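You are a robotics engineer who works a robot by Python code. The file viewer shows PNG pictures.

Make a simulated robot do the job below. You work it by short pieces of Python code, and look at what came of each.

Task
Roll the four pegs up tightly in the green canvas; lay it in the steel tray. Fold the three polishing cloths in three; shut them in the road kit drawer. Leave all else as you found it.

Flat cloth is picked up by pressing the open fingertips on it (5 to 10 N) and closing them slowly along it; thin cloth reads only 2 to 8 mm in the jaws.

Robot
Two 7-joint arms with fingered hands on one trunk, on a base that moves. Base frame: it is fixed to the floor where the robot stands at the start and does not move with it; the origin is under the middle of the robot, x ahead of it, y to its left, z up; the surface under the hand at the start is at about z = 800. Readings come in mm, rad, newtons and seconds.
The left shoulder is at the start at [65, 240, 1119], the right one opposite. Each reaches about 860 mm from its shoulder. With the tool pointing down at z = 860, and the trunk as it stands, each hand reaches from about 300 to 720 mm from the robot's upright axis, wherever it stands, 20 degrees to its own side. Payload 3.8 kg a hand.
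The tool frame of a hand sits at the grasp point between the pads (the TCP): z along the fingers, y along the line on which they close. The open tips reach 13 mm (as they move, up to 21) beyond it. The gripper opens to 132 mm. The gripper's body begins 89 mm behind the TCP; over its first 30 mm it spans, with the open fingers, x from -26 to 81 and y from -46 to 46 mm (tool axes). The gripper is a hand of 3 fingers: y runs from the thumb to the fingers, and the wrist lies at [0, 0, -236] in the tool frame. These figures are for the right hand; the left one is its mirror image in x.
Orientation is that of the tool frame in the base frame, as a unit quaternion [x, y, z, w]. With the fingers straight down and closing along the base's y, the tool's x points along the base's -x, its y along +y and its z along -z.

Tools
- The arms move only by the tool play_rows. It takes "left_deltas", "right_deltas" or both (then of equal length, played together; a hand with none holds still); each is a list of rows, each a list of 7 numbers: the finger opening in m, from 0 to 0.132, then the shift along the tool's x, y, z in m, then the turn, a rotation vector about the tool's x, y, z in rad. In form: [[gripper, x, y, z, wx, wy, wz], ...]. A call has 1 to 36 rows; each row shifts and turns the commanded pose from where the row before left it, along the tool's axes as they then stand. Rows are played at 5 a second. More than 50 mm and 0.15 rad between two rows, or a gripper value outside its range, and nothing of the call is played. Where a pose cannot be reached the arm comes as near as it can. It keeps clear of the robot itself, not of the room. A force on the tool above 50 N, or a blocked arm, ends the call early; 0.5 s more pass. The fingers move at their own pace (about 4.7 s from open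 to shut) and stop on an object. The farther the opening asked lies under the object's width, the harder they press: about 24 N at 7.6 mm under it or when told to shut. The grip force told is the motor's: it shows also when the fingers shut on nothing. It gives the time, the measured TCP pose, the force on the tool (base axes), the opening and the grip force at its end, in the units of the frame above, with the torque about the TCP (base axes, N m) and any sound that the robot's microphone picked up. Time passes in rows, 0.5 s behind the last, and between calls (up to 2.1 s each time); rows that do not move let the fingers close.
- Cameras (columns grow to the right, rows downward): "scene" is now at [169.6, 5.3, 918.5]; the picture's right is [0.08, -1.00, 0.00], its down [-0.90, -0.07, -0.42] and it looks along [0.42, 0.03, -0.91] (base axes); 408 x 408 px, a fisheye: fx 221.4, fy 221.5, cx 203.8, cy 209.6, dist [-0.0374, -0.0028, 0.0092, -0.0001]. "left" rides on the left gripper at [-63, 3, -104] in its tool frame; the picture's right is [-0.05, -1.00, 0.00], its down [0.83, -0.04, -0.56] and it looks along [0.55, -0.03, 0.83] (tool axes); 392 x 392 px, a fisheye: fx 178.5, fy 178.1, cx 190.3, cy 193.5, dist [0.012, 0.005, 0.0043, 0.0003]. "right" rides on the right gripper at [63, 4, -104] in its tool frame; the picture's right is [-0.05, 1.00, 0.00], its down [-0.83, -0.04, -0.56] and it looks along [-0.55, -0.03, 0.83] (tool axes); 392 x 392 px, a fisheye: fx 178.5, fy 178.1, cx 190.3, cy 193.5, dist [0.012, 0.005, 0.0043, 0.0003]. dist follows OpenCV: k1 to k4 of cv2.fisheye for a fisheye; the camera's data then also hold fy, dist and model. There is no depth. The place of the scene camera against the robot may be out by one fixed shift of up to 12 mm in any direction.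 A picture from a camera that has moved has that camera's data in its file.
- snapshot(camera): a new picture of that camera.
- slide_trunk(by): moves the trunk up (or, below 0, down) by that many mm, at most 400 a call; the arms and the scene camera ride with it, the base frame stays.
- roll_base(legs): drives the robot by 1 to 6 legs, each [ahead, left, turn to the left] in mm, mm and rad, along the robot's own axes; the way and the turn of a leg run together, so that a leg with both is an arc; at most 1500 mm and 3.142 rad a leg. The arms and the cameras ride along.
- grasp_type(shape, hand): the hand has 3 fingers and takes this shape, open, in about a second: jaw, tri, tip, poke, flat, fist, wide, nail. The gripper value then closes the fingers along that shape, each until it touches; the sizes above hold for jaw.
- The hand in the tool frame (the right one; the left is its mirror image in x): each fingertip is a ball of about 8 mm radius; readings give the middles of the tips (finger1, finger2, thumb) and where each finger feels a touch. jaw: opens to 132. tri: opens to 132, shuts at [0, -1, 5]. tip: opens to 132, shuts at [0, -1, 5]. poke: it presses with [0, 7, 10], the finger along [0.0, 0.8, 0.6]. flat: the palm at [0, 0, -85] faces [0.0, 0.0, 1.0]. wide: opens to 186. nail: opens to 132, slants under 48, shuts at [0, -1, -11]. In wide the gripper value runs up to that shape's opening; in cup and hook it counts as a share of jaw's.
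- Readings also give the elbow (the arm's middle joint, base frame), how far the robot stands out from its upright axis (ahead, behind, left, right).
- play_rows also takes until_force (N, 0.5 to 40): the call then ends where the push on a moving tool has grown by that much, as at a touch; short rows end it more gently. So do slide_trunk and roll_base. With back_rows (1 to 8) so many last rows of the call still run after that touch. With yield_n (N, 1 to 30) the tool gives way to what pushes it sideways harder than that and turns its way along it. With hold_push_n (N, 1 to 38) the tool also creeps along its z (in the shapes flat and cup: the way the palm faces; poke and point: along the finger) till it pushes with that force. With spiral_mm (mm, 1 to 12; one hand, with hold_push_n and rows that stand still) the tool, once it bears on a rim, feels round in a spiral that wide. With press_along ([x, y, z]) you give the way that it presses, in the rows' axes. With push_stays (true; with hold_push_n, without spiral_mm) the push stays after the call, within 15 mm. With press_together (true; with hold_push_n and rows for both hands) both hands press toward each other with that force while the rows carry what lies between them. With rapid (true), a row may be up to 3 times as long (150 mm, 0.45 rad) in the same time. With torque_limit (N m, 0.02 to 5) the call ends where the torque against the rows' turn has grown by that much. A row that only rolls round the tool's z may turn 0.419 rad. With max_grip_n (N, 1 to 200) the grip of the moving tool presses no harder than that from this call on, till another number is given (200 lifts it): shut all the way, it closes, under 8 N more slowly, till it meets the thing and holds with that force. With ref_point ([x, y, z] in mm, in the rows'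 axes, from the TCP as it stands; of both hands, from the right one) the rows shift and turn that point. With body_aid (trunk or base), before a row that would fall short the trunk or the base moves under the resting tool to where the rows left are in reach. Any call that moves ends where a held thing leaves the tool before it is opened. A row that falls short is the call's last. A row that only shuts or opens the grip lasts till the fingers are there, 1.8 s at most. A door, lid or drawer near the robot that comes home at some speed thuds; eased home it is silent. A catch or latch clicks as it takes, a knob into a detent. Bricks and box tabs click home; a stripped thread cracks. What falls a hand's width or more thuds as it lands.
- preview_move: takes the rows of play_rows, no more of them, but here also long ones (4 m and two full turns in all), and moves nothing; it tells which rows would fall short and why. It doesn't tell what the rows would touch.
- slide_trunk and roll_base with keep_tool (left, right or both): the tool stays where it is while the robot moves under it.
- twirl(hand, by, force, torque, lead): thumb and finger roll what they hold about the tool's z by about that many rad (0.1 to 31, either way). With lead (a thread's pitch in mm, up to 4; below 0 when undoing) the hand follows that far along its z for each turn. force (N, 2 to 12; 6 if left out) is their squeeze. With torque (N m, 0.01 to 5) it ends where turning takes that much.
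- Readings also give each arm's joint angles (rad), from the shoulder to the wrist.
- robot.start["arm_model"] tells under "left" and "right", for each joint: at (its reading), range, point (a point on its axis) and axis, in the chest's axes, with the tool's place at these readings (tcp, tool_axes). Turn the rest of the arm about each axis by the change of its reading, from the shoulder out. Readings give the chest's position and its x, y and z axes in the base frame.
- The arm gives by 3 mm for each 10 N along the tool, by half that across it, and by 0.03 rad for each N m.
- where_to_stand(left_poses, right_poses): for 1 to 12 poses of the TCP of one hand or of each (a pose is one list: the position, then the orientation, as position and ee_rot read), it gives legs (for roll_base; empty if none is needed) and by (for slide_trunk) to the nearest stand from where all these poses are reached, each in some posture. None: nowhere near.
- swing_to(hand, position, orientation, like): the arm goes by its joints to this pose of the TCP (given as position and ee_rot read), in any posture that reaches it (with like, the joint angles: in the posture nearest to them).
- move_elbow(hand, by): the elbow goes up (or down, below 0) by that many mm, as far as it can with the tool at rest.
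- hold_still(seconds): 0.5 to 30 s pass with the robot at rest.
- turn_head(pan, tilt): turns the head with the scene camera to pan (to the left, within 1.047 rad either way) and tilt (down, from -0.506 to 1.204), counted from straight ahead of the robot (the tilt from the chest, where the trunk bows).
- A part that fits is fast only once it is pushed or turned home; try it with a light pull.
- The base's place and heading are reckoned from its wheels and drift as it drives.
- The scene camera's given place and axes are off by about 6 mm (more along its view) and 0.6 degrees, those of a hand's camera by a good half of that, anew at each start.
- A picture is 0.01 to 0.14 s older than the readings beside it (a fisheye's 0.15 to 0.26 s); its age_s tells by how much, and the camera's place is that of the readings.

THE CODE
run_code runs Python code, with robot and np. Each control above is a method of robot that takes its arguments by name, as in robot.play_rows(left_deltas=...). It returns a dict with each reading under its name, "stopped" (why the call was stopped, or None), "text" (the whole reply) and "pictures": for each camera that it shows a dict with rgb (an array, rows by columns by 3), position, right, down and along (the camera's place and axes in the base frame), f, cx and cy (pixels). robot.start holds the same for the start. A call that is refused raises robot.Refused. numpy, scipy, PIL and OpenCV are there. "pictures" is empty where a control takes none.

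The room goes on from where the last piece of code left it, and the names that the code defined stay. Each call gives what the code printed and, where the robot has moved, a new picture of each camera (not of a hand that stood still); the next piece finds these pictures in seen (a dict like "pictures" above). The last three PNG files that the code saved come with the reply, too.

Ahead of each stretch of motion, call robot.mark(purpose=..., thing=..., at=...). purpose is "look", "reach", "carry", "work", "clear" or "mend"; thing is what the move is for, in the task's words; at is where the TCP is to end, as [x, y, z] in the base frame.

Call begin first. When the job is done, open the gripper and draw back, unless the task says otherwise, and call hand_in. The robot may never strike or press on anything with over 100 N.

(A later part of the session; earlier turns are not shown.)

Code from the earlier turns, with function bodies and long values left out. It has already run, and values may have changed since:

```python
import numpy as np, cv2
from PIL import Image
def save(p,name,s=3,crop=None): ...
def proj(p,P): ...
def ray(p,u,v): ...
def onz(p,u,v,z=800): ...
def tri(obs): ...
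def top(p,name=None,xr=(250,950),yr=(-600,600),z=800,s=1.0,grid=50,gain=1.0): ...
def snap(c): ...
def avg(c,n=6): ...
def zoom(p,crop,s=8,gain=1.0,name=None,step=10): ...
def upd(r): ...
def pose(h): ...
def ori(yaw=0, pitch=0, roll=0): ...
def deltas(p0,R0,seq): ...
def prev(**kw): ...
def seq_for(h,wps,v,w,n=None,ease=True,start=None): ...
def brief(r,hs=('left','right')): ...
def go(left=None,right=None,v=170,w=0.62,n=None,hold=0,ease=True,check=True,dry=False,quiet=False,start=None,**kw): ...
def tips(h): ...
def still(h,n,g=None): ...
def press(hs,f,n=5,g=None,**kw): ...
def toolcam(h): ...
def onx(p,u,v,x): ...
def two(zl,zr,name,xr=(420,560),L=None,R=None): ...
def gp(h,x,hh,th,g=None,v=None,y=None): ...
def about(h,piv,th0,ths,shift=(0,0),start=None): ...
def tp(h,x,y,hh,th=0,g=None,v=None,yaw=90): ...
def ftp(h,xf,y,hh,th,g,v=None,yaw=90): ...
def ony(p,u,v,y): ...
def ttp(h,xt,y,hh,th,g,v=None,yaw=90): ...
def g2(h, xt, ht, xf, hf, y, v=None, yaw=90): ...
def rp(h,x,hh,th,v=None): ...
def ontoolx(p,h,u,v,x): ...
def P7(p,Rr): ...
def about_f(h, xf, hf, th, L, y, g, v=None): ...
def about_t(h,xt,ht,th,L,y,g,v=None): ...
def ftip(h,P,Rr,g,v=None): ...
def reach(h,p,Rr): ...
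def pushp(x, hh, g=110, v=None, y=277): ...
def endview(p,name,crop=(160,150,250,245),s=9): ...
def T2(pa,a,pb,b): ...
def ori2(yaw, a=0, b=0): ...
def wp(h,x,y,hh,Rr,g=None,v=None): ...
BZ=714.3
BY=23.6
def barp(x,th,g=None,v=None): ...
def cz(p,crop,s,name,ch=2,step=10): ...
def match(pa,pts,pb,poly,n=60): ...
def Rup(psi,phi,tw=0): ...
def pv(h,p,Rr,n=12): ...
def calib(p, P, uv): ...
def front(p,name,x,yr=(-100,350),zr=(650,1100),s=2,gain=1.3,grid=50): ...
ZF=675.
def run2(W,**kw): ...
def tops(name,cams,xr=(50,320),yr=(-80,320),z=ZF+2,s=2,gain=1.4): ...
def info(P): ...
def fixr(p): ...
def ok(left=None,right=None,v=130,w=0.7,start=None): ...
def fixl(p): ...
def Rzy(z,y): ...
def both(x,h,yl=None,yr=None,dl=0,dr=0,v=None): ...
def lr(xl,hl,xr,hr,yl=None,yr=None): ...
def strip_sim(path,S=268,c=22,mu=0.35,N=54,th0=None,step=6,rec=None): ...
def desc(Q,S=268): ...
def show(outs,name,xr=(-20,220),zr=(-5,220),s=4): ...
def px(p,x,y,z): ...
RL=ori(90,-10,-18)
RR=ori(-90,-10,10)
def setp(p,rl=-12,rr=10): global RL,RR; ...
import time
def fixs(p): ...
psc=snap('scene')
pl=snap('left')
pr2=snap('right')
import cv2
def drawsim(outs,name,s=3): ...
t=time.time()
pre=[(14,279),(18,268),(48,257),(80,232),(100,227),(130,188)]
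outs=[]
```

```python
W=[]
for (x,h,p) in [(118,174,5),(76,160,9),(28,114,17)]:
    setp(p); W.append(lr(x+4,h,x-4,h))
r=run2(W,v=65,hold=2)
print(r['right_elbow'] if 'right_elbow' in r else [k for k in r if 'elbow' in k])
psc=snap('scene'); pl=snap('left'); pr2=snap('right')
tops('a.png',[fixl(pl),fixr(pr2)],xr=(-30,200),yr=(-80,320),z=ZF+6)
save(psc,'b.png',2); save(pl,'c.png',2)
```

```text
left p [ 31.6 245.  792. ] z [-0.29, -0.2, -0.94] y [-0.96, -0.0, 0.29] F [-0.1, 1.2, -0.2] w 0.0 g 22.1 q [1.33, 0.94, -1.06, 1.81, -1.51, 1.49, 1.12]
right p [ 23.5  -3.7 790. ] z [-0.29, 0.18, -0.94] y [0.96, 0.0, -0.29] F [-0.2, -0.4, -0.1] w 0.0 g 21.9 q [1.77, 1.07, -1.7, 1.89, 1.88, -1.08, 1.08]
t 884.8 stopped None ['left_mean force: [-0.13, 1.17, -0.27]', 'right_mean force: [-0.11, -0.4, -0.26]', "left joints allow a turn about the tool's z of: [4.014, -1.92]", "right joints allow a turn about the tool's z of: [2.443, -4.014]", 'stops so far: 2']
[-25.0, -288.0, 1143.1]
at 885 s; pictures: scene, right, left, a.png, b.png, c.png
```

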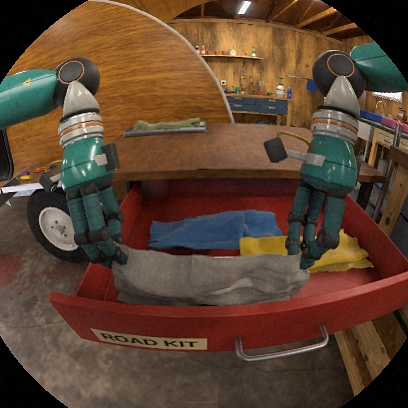

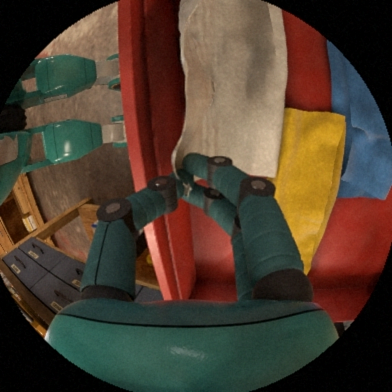

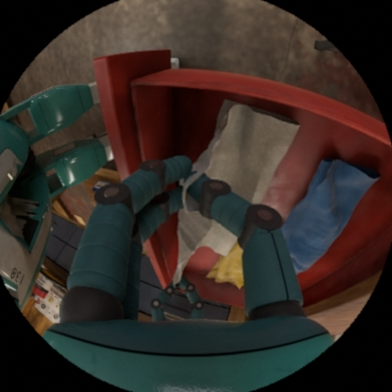

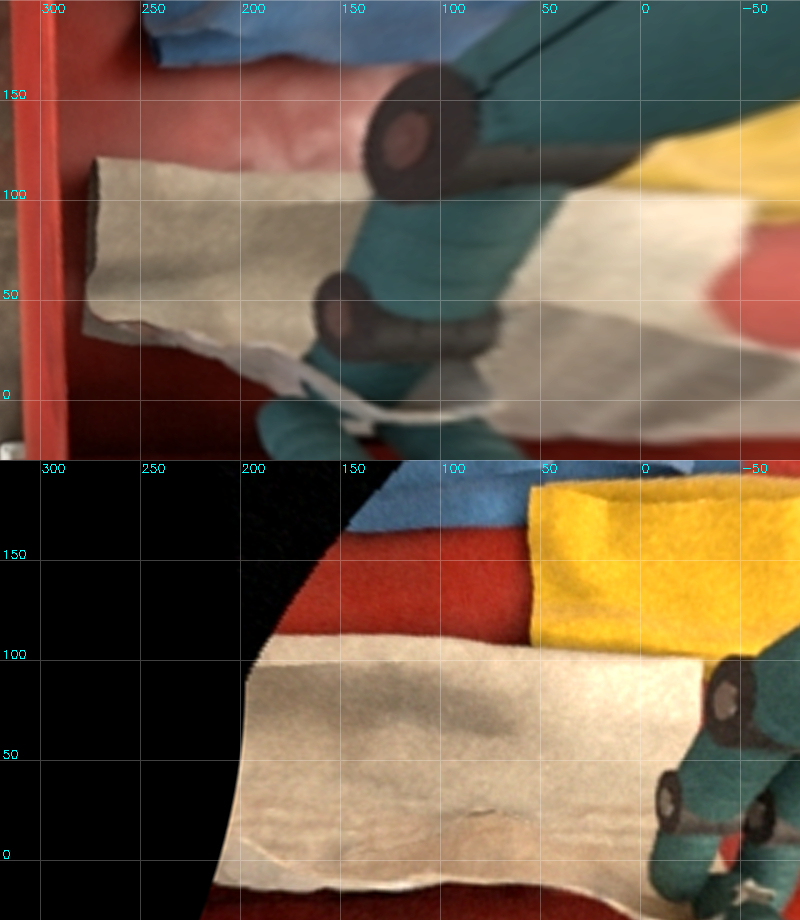

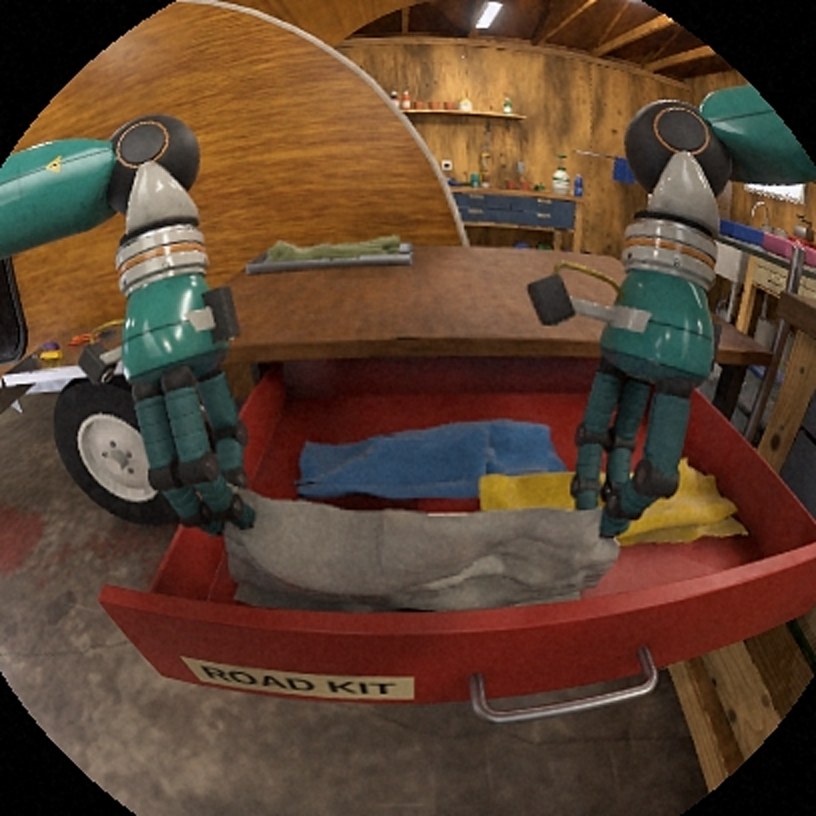

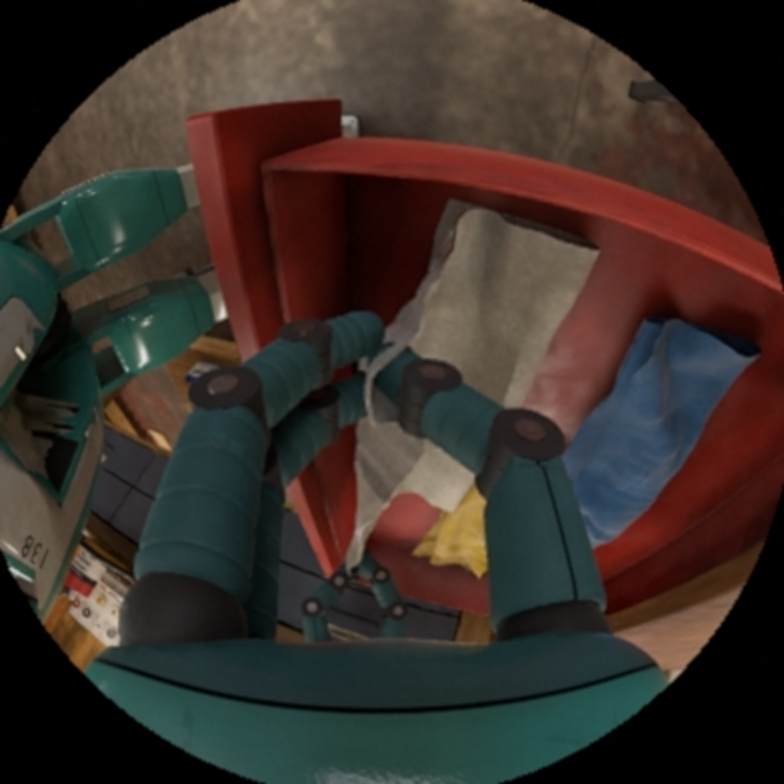

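```python
W=[]
for (xl,xr,h,p) in [(27,14,86,23),(30,17,62,25),(58,44,46,25),(92,76,34,22)]:
    setp(p); W.append(lr(xl,h,xr,h))
r=run2(W,v=60,hold=2)
print(r['right_elbow'])
psc=snap('scene'); pl=snap('left'); pr2=snap('right')
tops('a.png',[fixl(pl),fixr(pr2),fixs(psc)],xr=(-30,200),yr=(-80,320),z=ZF+8)
save(pr2,'b.png',2); save(pl,'c.png',2)
```

```text
left p [ 92.1 244.4 711.9] z [-0.36, -0.21, -0.91] y [-0.93, -0.0, 0.37] F [-0.2, 1.4, -0.3] w 0.0 g 22.5 q [1.34, 0.72, -1.13, 1.29, -1.52, 1.49, 0.8]
right p [ 76.2  -3.8 708.3] z [-0.37, 0.17, -0.91] y [0.93, 0.0, -0.38] F [-0.1, -0.4, -0.1] w 0.0 g 21.7 q [1.64, 0.84, -1.71, 1.42, 2.0, -1.14, 0.79]
t 888.0 stopped None ['left_mean force: [-0.09, 1.55, -0.24]', 'right_mean force: [-0.12, -0.27, -0.24]', "left joints allow a turn about the tool's z of: [3.665, -2.269]", "right joints allow a turn about the tool's z of: [2.618, -3.84]", 'stops so far: 2']
[-3.2, -238.0, 1080.0]
at 888 s; pictures: scene, right, left, a.png, b.png, c.png
```

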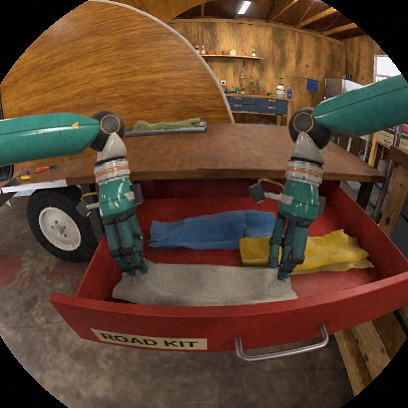

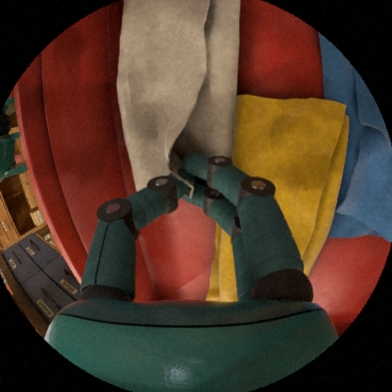

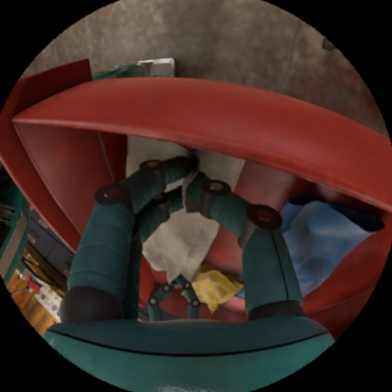

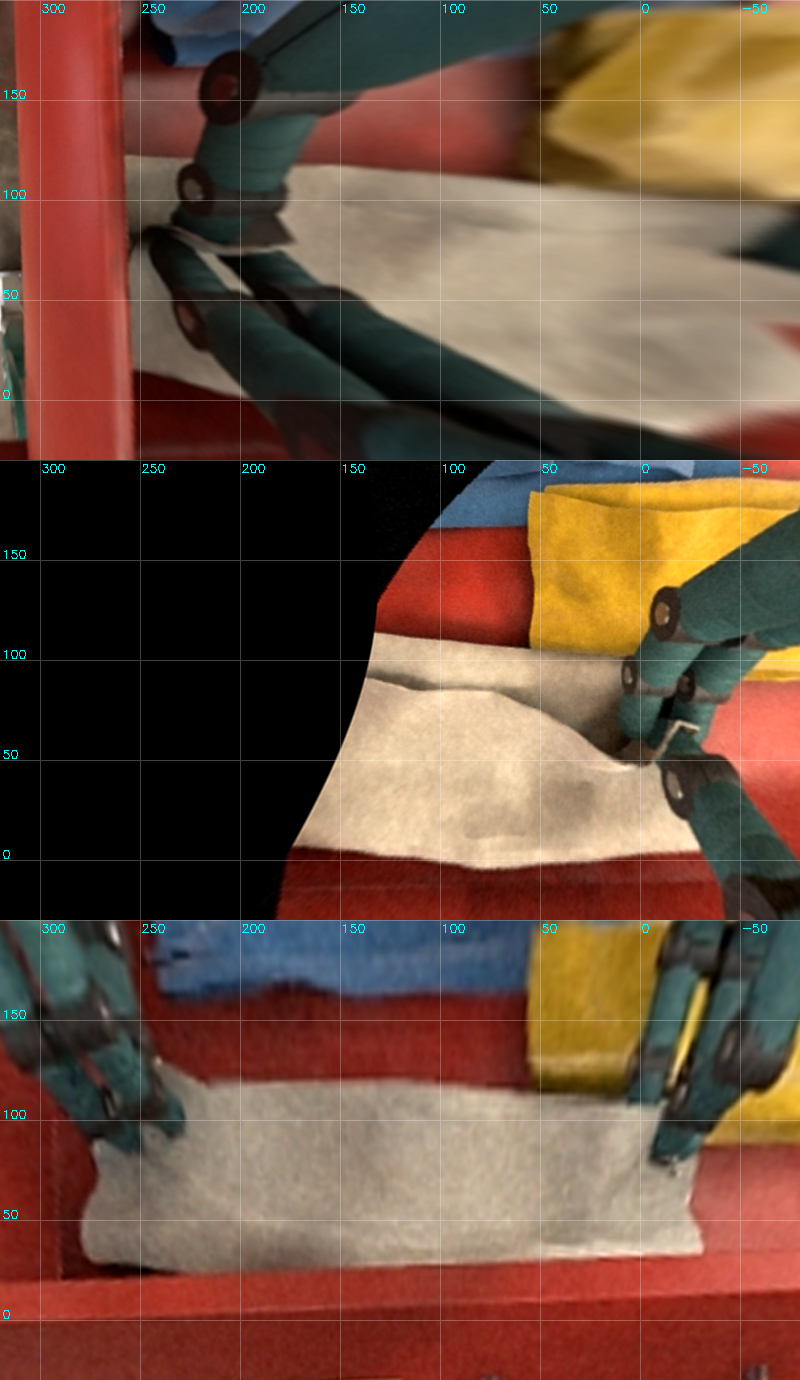

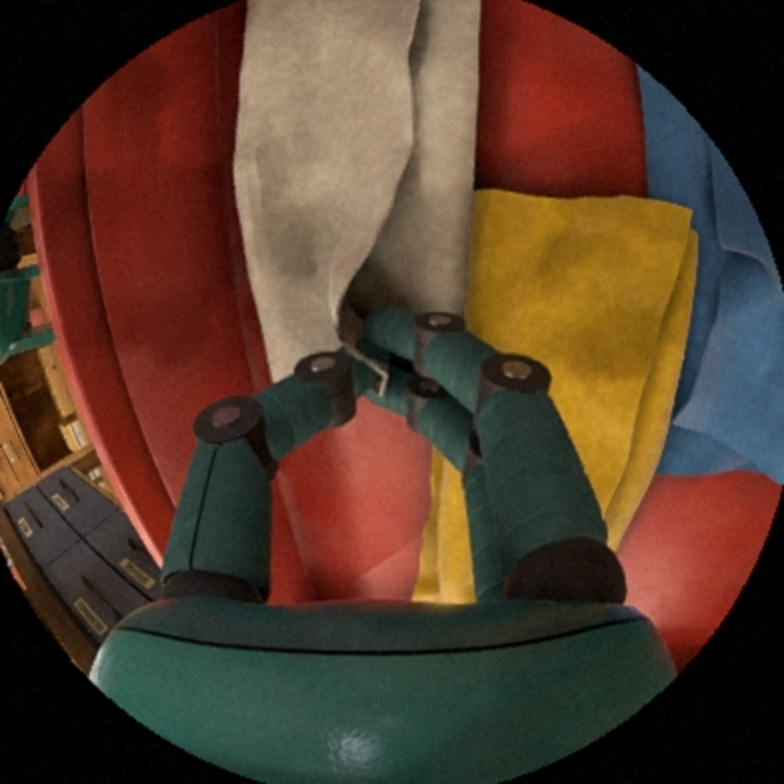

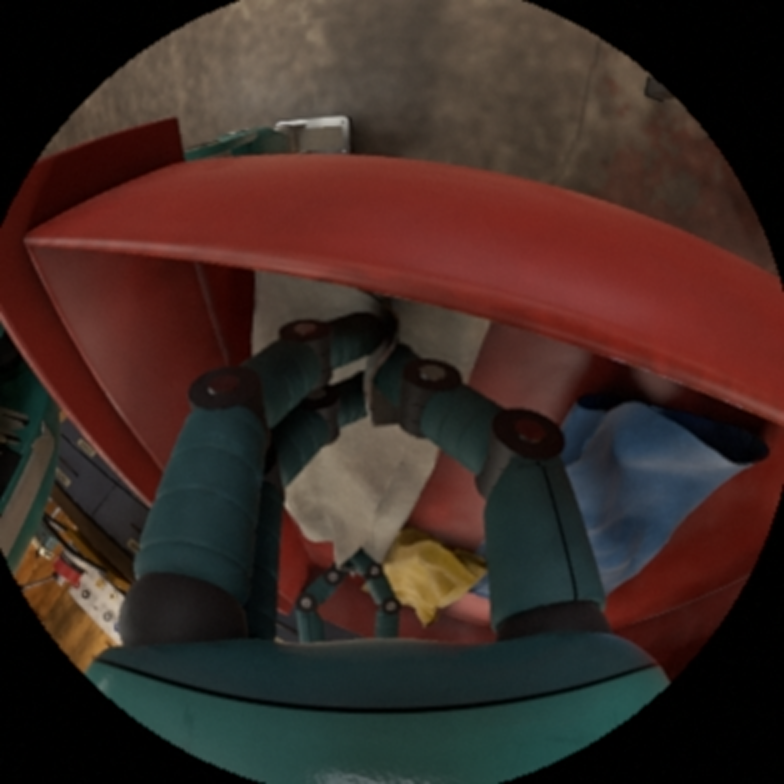

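```python
setp(24)
r=run2([lr(100,29,85,29)],v=45,quiet=True)
robot.mark(purpose='clear',thing='white polishing cloth',at=[130,255,765])
pL,_=pose('left'); pR,_=pose('right')
r=go(left=[(pL,None,18)],right=[(pR,None,18)],n=3,hold=2,quiet=True)
r=go(left=[(pL+RL.apply([0,0,-30])+[6,0,-3],None,18),(pL+RL.apply([0,0,-70])+[6,0,0],None,18)],right=[(pR+RR.apply([0,0,-30])+[6,0,-3],None,18),(pR+RR.apply([0,0,-70])+[6,0,0],None,18)],v=60,hold=2)
psc=snap('scene'); pl=snap('left'); pr2=snap('right')
tops('a.png',[fixl(pl),fixr(pr2),fixs(psc)],xr=(-30,200),yr=(-80,320),z=ZF+10)
save(pr2,'b.png',2); save(pl,'c.png',2)
```

```text
left p [134.3 259.4 769.1] z [-0.4, -0.21, -0.89] y [-0.91, 0.0, 0.41] F [-0.1, 1.6, -0.3] w 17.4 g 0.0 q [1.46, 0.7, -1.09, 1.11, -1.43, 1.63, 0.7]
right p [119.2 -16.3 767. ] z [-0.4, 0.17, -0.9] y [0.91, 0.0, -0.4] F [0.1, -0.6, -0.2] w 19.3 g 0.0 q [1.71, 0.84, -1.65, 1.26, 2.09, -1.33, 0.69]
t 893.2 stopped None ['left_mean force: [-0.11, 1.69, -0.34]', 'right_mean force: [-0.13, -0.48, -0.16]', "left joints allow a turn about the tool's z of: [3.665, -2.269]", "right joints allow a turn about the tool's z of: [2.618, -3.665]", 'stops so far: 2']
at 893 s; pictures: scene, right, left, a.png, b.png, c.png
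```

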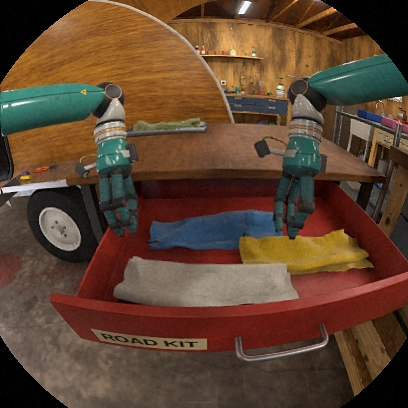

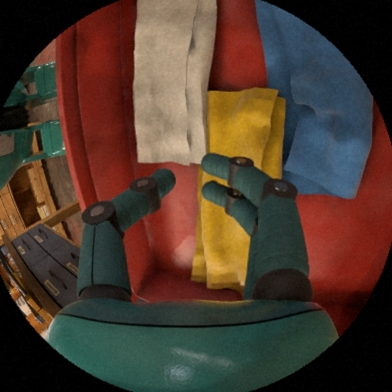

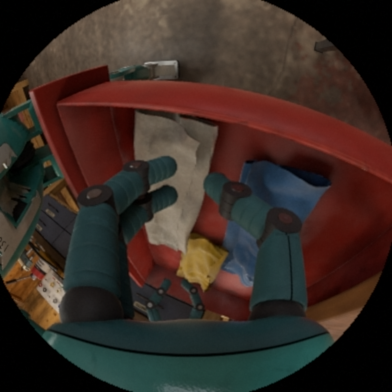

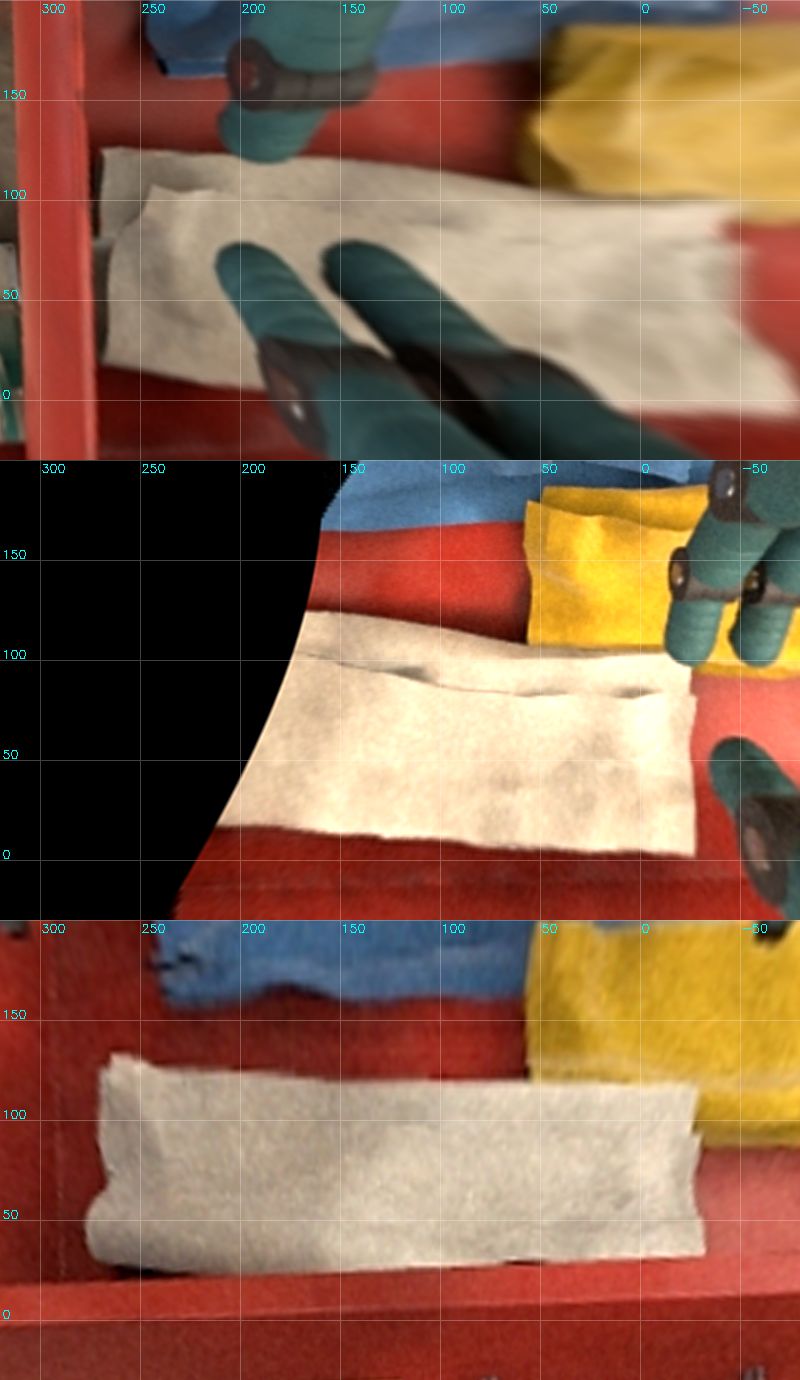

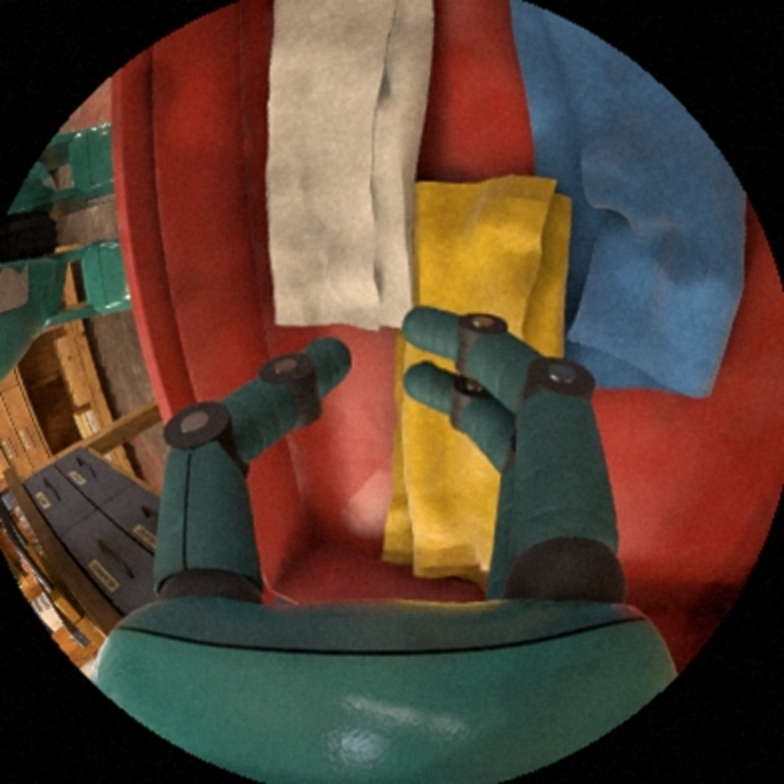

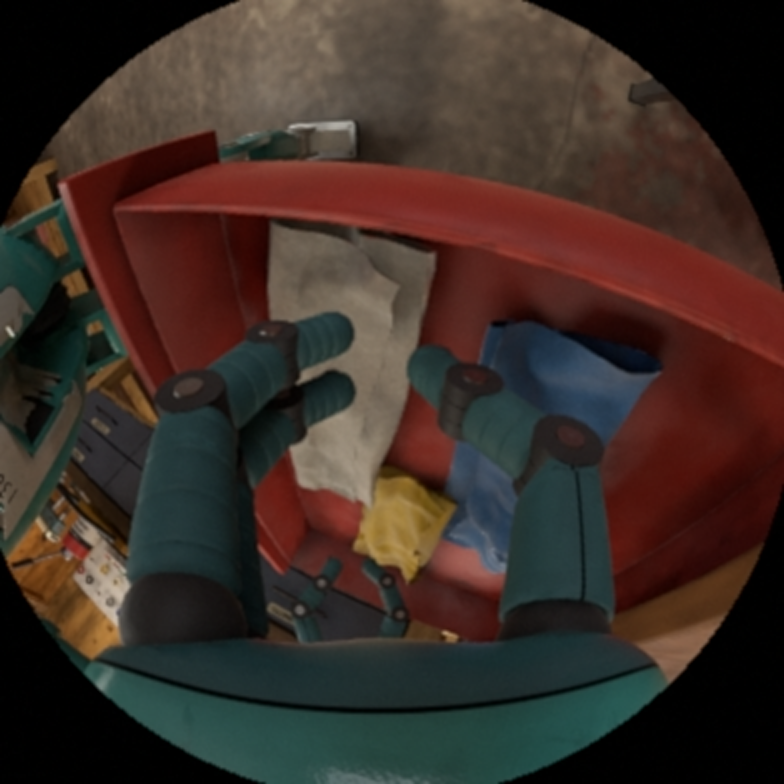

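```python
psc=avg('scene',6); pl=avg('left',6); pr2=avg('right',6)
zoom(psc,(100,195,390,315),4,1.2,'a.png'); zoom(pl,(120,95,250,295),5,1.7,'b.png'); zoom(pr2,(120,0,380,200),4,1.1,'c.png')
```

```text
at 893 s; pictures: a.png, b.png, c.png
```

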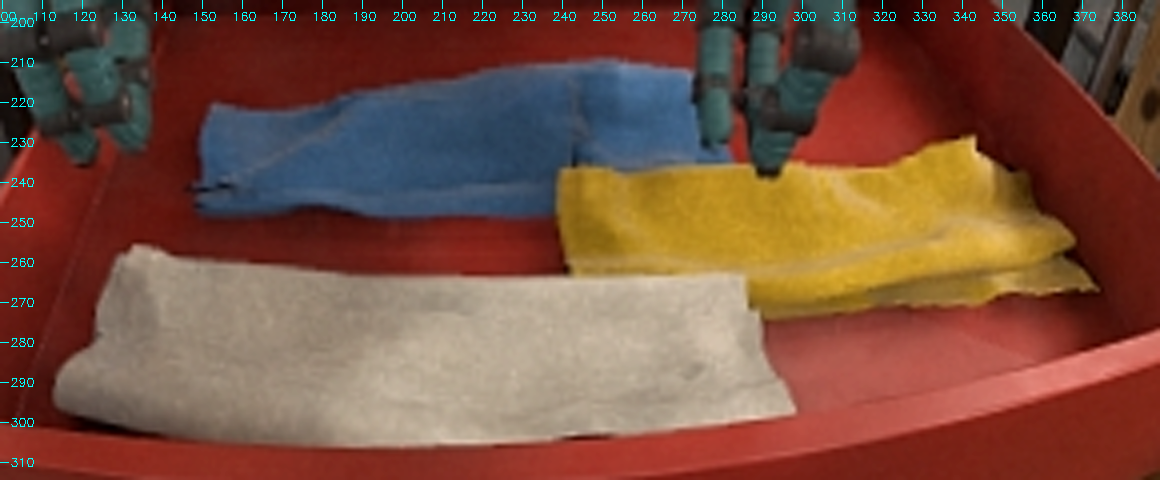

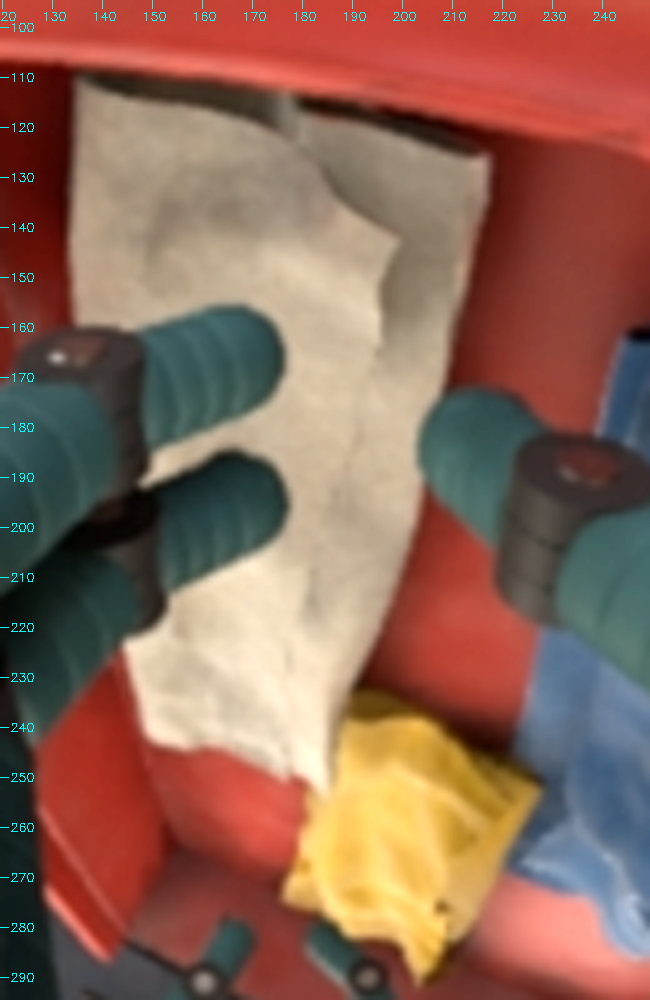

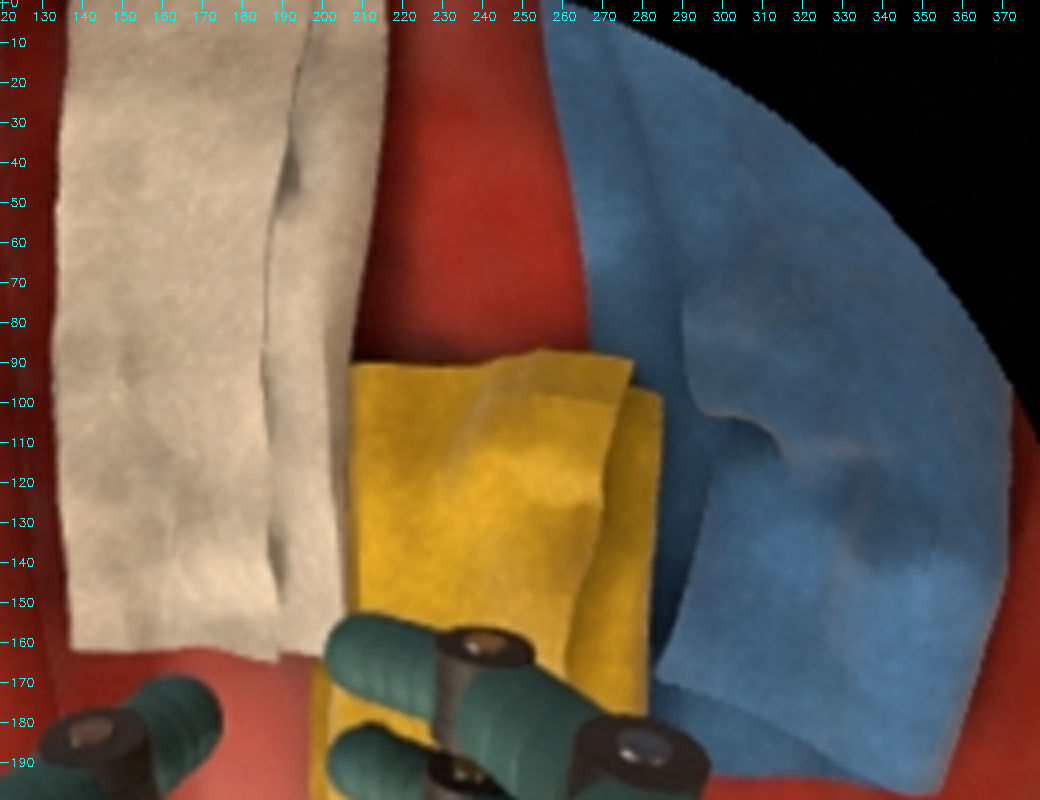

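```python
S_,L_,R_=fixs(psc),fixl(pl),fixr(pr2)
print('white L top corner',T2(S_,(132.5,255.5),L_,(199.5,142)))
print('white L fold1',T2(S_,(129,258),L_,(217.5,125.5)))
print('white L fold2',T2(S_,(113,293),L_,(135,111)))
print('white R top corner',T2(S_,(289,272),R_,(189,164.5)))
print('white R fold1',T2(S_,(285.5,263),R_,(204,163)))
print('white R fold2',T2(S_,(298,297.5),R_,(137.5,161.5)))
print('yellow L top corner',T2(S_,(239,236.5),R_,(277.5,89.5)))
print('yellow R top corner',T2(S_,(343,228.5),L_,(204,291)))
print('yellow R hem corner',T2(S_,(374,267),L_,(176,274)))
for nm,u in (('b hem R',(284,171)),('b far R',(353,197)),):
    print(nm,np.round(onz(R_,*u,ZF+8)))
```

```text
white L top corner (array([114.4, 255.8, 703.5]), 0.4)
white L fold1 (array([125.7, 270.2, 685.2]), 0.5)
white L fold2 (array([ 29.2, 271.6, 695.7]), 3.1)
white R top corner (array([ 86. , -25.4, 693.1]), 0.7)
white R fold1 (array([105.4, -22.1, 696.8]), 1.8)
white R fold2 (array([ 20.2, -21.1, 704.4]), 0.0)
yellow L top corner (array([179.4,  55.4, 700.9]), 3.1)
yellow R top corner (array([ 178.9, -187.1,  716.1]), 2.9)
yellow R hem corner (array([  73.8, -234.4,  688.8]), 3.1)
b hem R [190. -26. 683.]
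b far R [277. -44. 683.]
at 893 s; pictures: none, as the robot has not moved
```

```python
tops('a.png',[R_,S_],xr=(40,300),yr=(-280,120),z=ZF+12,gain=1.2)
zoom(psc,(290,210,390,290),10,1.2,'b.png'); zoom(pr2,(180,150,300,310),6,1.2,'c.png')
```

```text
at 893 s; pictures: a.png, b.png, c.png
```

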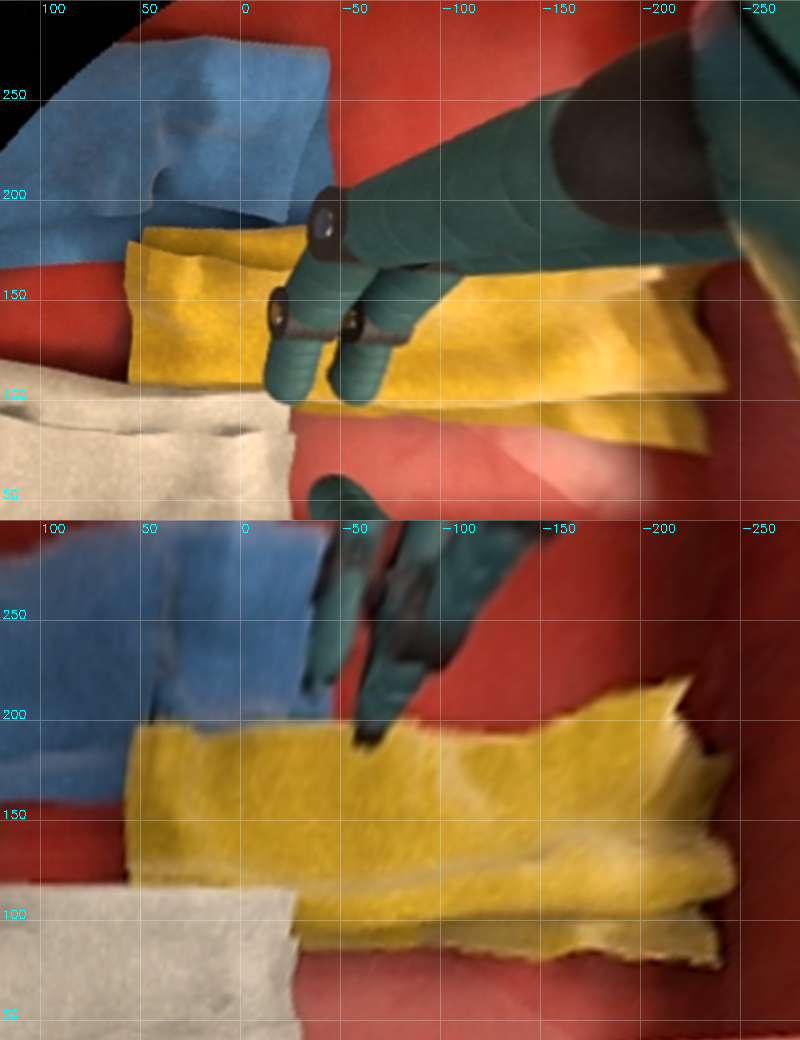

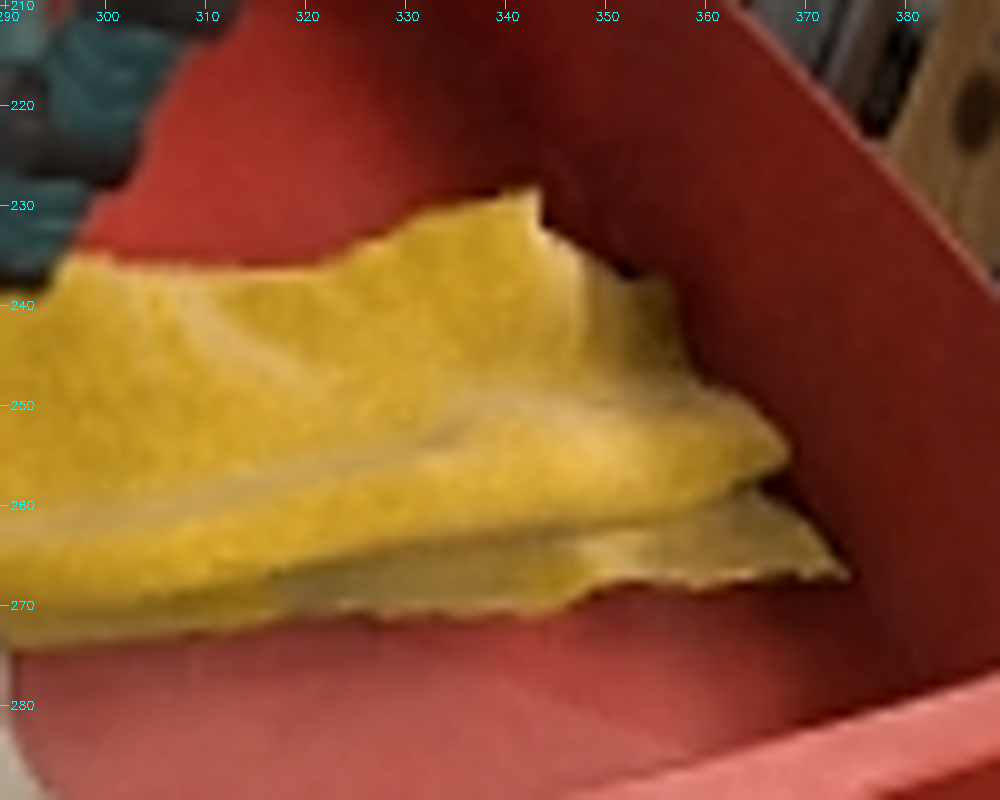

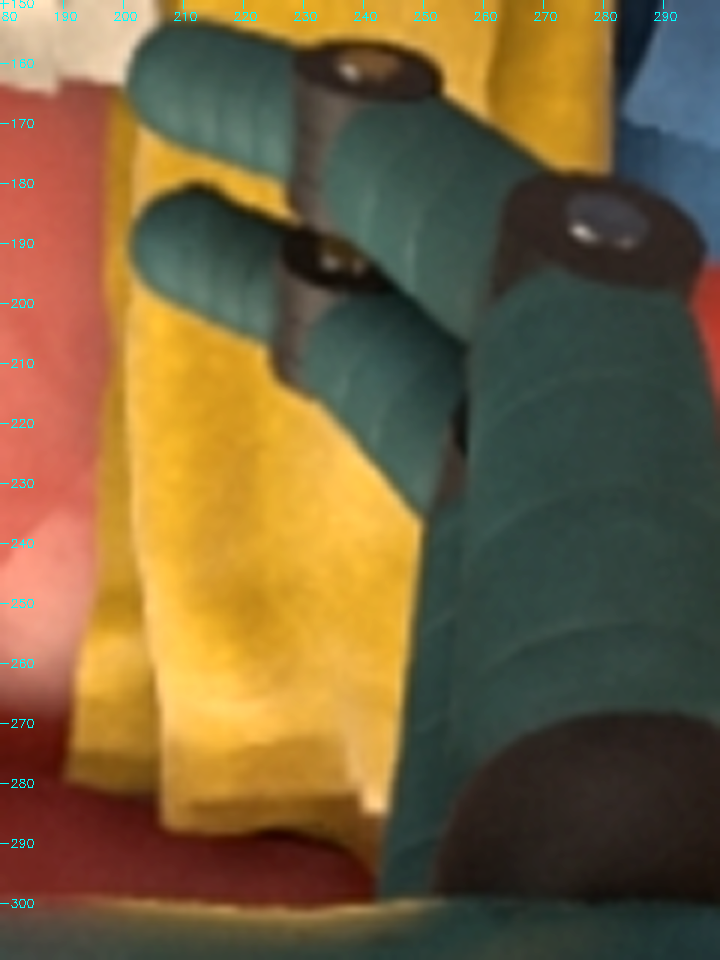

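```python
print(r['text'][-1500:])
print(BY,BZ)
zoom(psc,(220,310,345,375),8,1.2,'a.png')
def barq(x,th,yaw=-90,y=None,g=None,v=None):
    Rr=ori(yaw,th); p=np.array([x,BY if y is None else y,BZ])+Rr.apply([0,0,12.0])
    return (p,Rr,g) if v is None else (p,Rr,g,v)
for yaw in (-90,90):
    P=[barq(x,th,yaw) for x,th in ((-75,-38),(0,-42),(100,-52),(200,-62),(295,-66))]
    for hand in ('right','left'):
        w=robot.where_to_stand(**{hand+'_poses':[list(map(float,p[0]))+list(map(float,p[1].as_quat())) for p in P]})
        print(yaw,hand,w['text'])
```

```text
time_s: 893.2
left_position: [134.3, 259.4, 769.1]
left_ee_rot: [0.703, -0.672, -0.072, 0.219]
left_force: [-0.1, 1.6, -0.3]
left_mean force: [-0.11, 1.69, -0.34]
left_moment: [-0.29, 0.01, 0.1]
left_width: 17.4
left_grip_force: 0.0
left_shape: jaw
left_fingertips: [[-11.4, 17.8, 5.4], [12.2, 16.9, 5.4], [0.2, -17.8, 4.7]]
left_joint angles: [1.456, 0.702, -1.093, 1.112, -1.431, 1.632, 0.702]
left_elbow: [-19.8, 469.9, 1026.9]
right_position: [119.2, -16.3, 767.0]
right_ee_rot: [0.701, 0.677, -0.085, -0.206]
right_force: [0.1, -0.6, -0.2]
right_mean force: [-0.13, -0.48, -0.16]
right_moment: [0.07, 0.01, -0.03]
right_width: 19.3
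right_grip_force: 0.0
right_shape: jaw
right_fingertips: [[12.5, 16.8, 5.0], [-11.9, 17.0, 4.9], [-0.7, -17.5, 4.4]]
right_joint angles: [1.71, 0.845, -1.651, 1.265, 2.094, -1.328, 0.688]
right_elbow: [3.1, -230.9, 1102.9]
left joints allow a turn about the tool's z of: [3.665, -2.269]
right joints allow a turn about the tool's z of: [2.618, -3.665]
trunk travel left (down, up): [-421.0, 60.0]
robot x, y, heading: [-371.0, 123.3, 0.017]
stands out: [660.0, 280.0, 410.0, 440.0]
chest position: [-347.1, 122.0, 1124.1]
chest axes: [[0.9358, 0.0194, -0.352], [-0.0208, 0.9998, 0.0], [0.3519, 0.0073, 0.936]]
head pan, tilt: [0.0, 0.55]
stops so far: 2
23.6 714.3
-90 right legs: [[0.0, 0.0, 0.262]]
by: 0.0
-90 left legs: [[0.0, -150.0, 0.0], [0.0, 0.0, -0.262]]
by: 0.0
90 right legs: [[0.0, 0.0, 0.262]]
by: 0.0
90 left legs: [[0.0, -150.0, 0.0], [0.0, 0.0, -0.262]]
by: 0.0
at 893 s; pictures: scene, a.png
```

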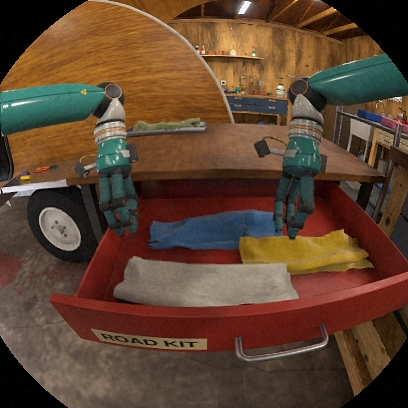

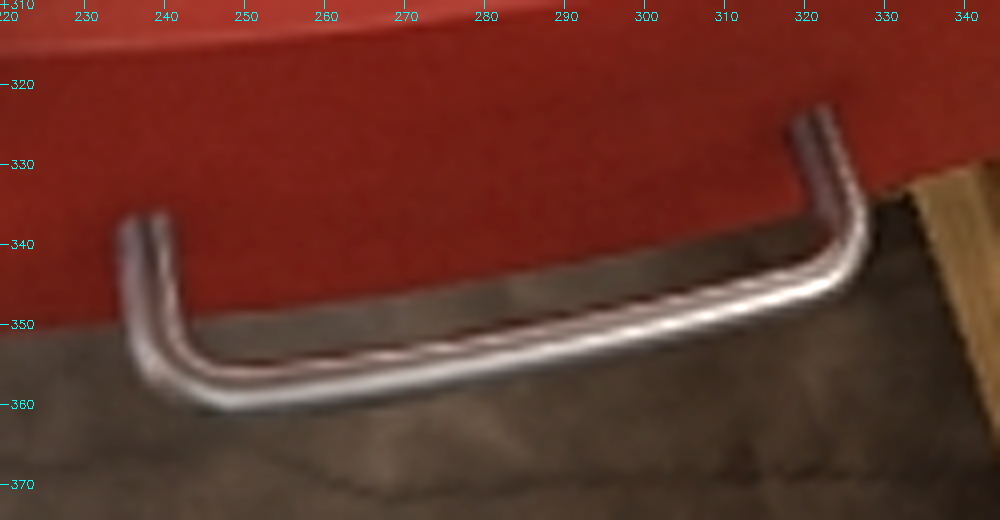

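```python
for u in ((237.5,336),(321,323),(237.5,353),(325.5,340),(250,357.8),(318,344.5),(285,352.3)): print(u,np.round(onz(S_,*u,713),1))
robot.mark(purpose='work',thing='white polishing cloth: press the folds',at=[74,232,698])
RLp=ori(90,0,-5); RRp=ori(-90,0,4)
r=go(left=[((84,238,745),ori(90,5,-7),54),((74,232,712),RLp,56)],right=[((72,10,745),ori(-90,5,6),54),((62,16,712),RRp,56)],v=70,hold=1)
r=press(('left','right'),4,n=7)
psc=snap('scene'); save(psc,'a.png',2)
```

```text
(237.5, 336) [-41.4  80.1 713. ]
(321, 323) [-36.9 -40.6 713. ]
(237.5, 353) [-66.3  81.6 713. ]
(325.5, 340) [-65.6 -39.4 713. ]
(250, 357.8) [-74.2  66.9 713. ]
(318, 344.5) [-69.8 -26.2 713. ]
(285, 352.3) [-72.1  21.9 713. ]
left p [ 73.4 232.4 712.4] z [-0.0, -0.08, -1.0] y [-1.0, -0.0, 0.0] F [-0.2, 0.3, 0.2] w 55.2 g 0.1 q [1.32, 0.82, -1.23, 1.78, -1.95, 1.34, 1.21]
right p [ 61.9  16.1 712. ] z [0.0, 0.08, -1.0] y [1.0, -0.0, -0.0] F [-0.1, -0.2, -0.1] w 55.4 g 0.0 q [1.77, 0.88, -1.86, 1.86, 1.39, -0.91, 1.43]
t 895.4 stopped None ["left joints allow a turn about the tool's z of: [4.189, -2.269]", "right joints allow a turn about the tool's z of: [1.571, -4.363]", 'stops so far: 2']
left p [ 74.1 231.7 701.4] z [-0.0, -0.08, -1.0] y [-1.0, -0.0, 0.0] F [-0.1, 0.2, 0.4] w 55.2 g 0.1 q [1.3, 0.81, -1.24, 1.76, -1.96, 1.33, 1.2]
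right p [ 61.6  16.5 702.2] z [0.0, 0.08, -1.0] y [1.0, -0.0, -0.0] F [-0.2, 0.0, 0.2] w 55.4 g 0.1 q [1.75, 0.87, -1.86, 1.84, 1.38, -0.9, 1.43]
t 897.3 stopped None ['left_mean force: [-0.1, 0.21, 0.14]', 'right_mean force: [-0.2, 0.0, 0.0]', "left joints allow a turn about the tool's z of: [4.189, -2.443]", "right joints allow a turn about the tool's z of: [1.571, -4.363]", 'stops so far: 2']
at 897 s; pictures: scene, right, left, a.png
```

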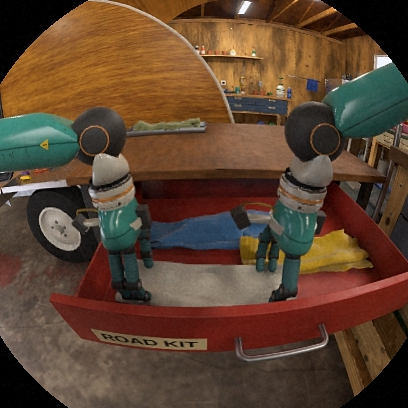

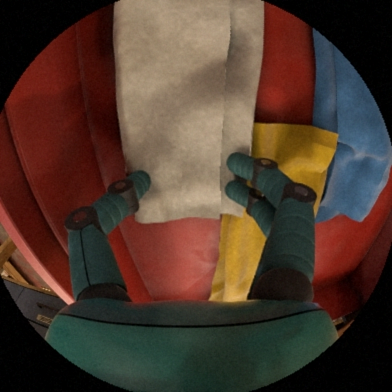

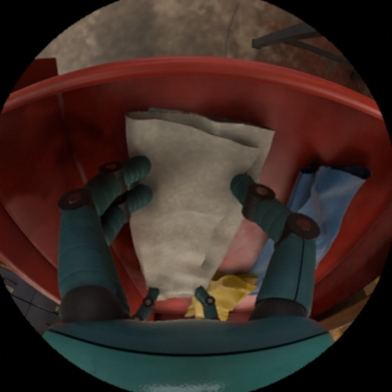

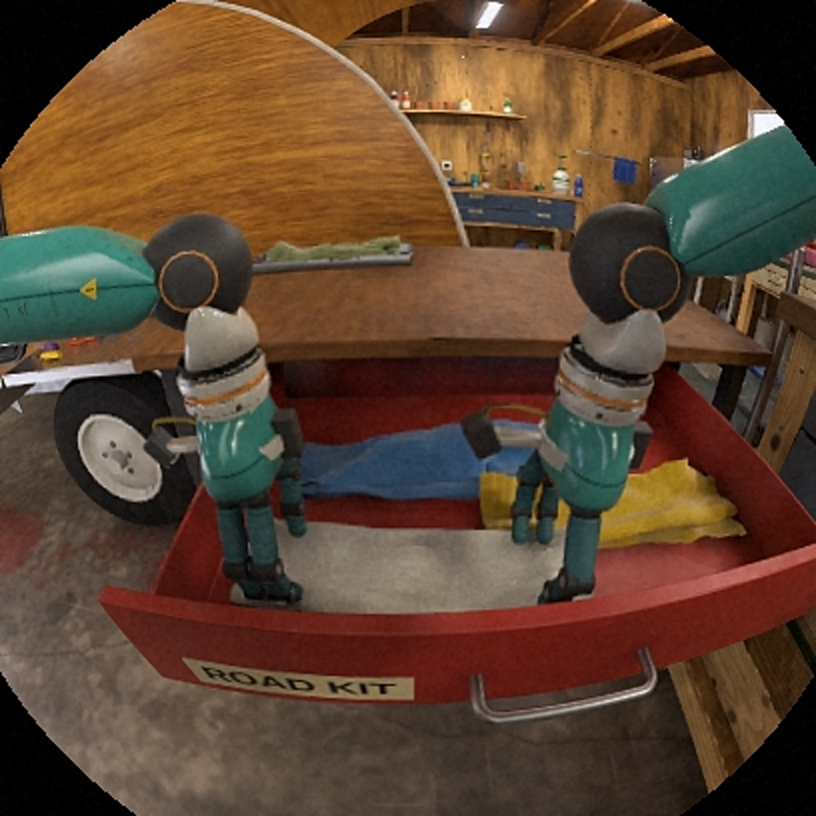

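```python
r=press(('left','right'),4,n=8)
pl=avg('left',3); pr2=avg('right',3)
save(pl,'a.png',2); save(pr2,'b.png',2)
```

```text
left p [ 73.6 231.5 697.3] z [-0.01, -0.08, -1.0] y [-1.0, 0.0, 0.01] F [0.2, 0.3, 5.8] w 55.2 g 0.0 q [1.3, 0.8, -1.24, 1.74, -1.96, 1.32, 1.2]
right p [ 61.4  17.  693.7] z [0.0, 0.07, -1.0] y [1.0, -0.0, 0.0] F [-0.2, 0.0, 2.6] w 56.0 g 0.0 q [1.73, 0.86, -1.86, 1.83, 1.36, -0.89, 1.44]
t 899.2 stopped None ['left_mean force: [0.01, 0.17, 2.51]', 'right_mean force: [-0.01, -0.07, 0.95]', "left joints allow a turn about the tool's z of: [4.189, -2.443]", "right joints allow a turn about the tool's z of: [1.571, -4.363]", 'stops so far: 2']
at 899 s; pictures: scene, right, left, a.png, b.png
```

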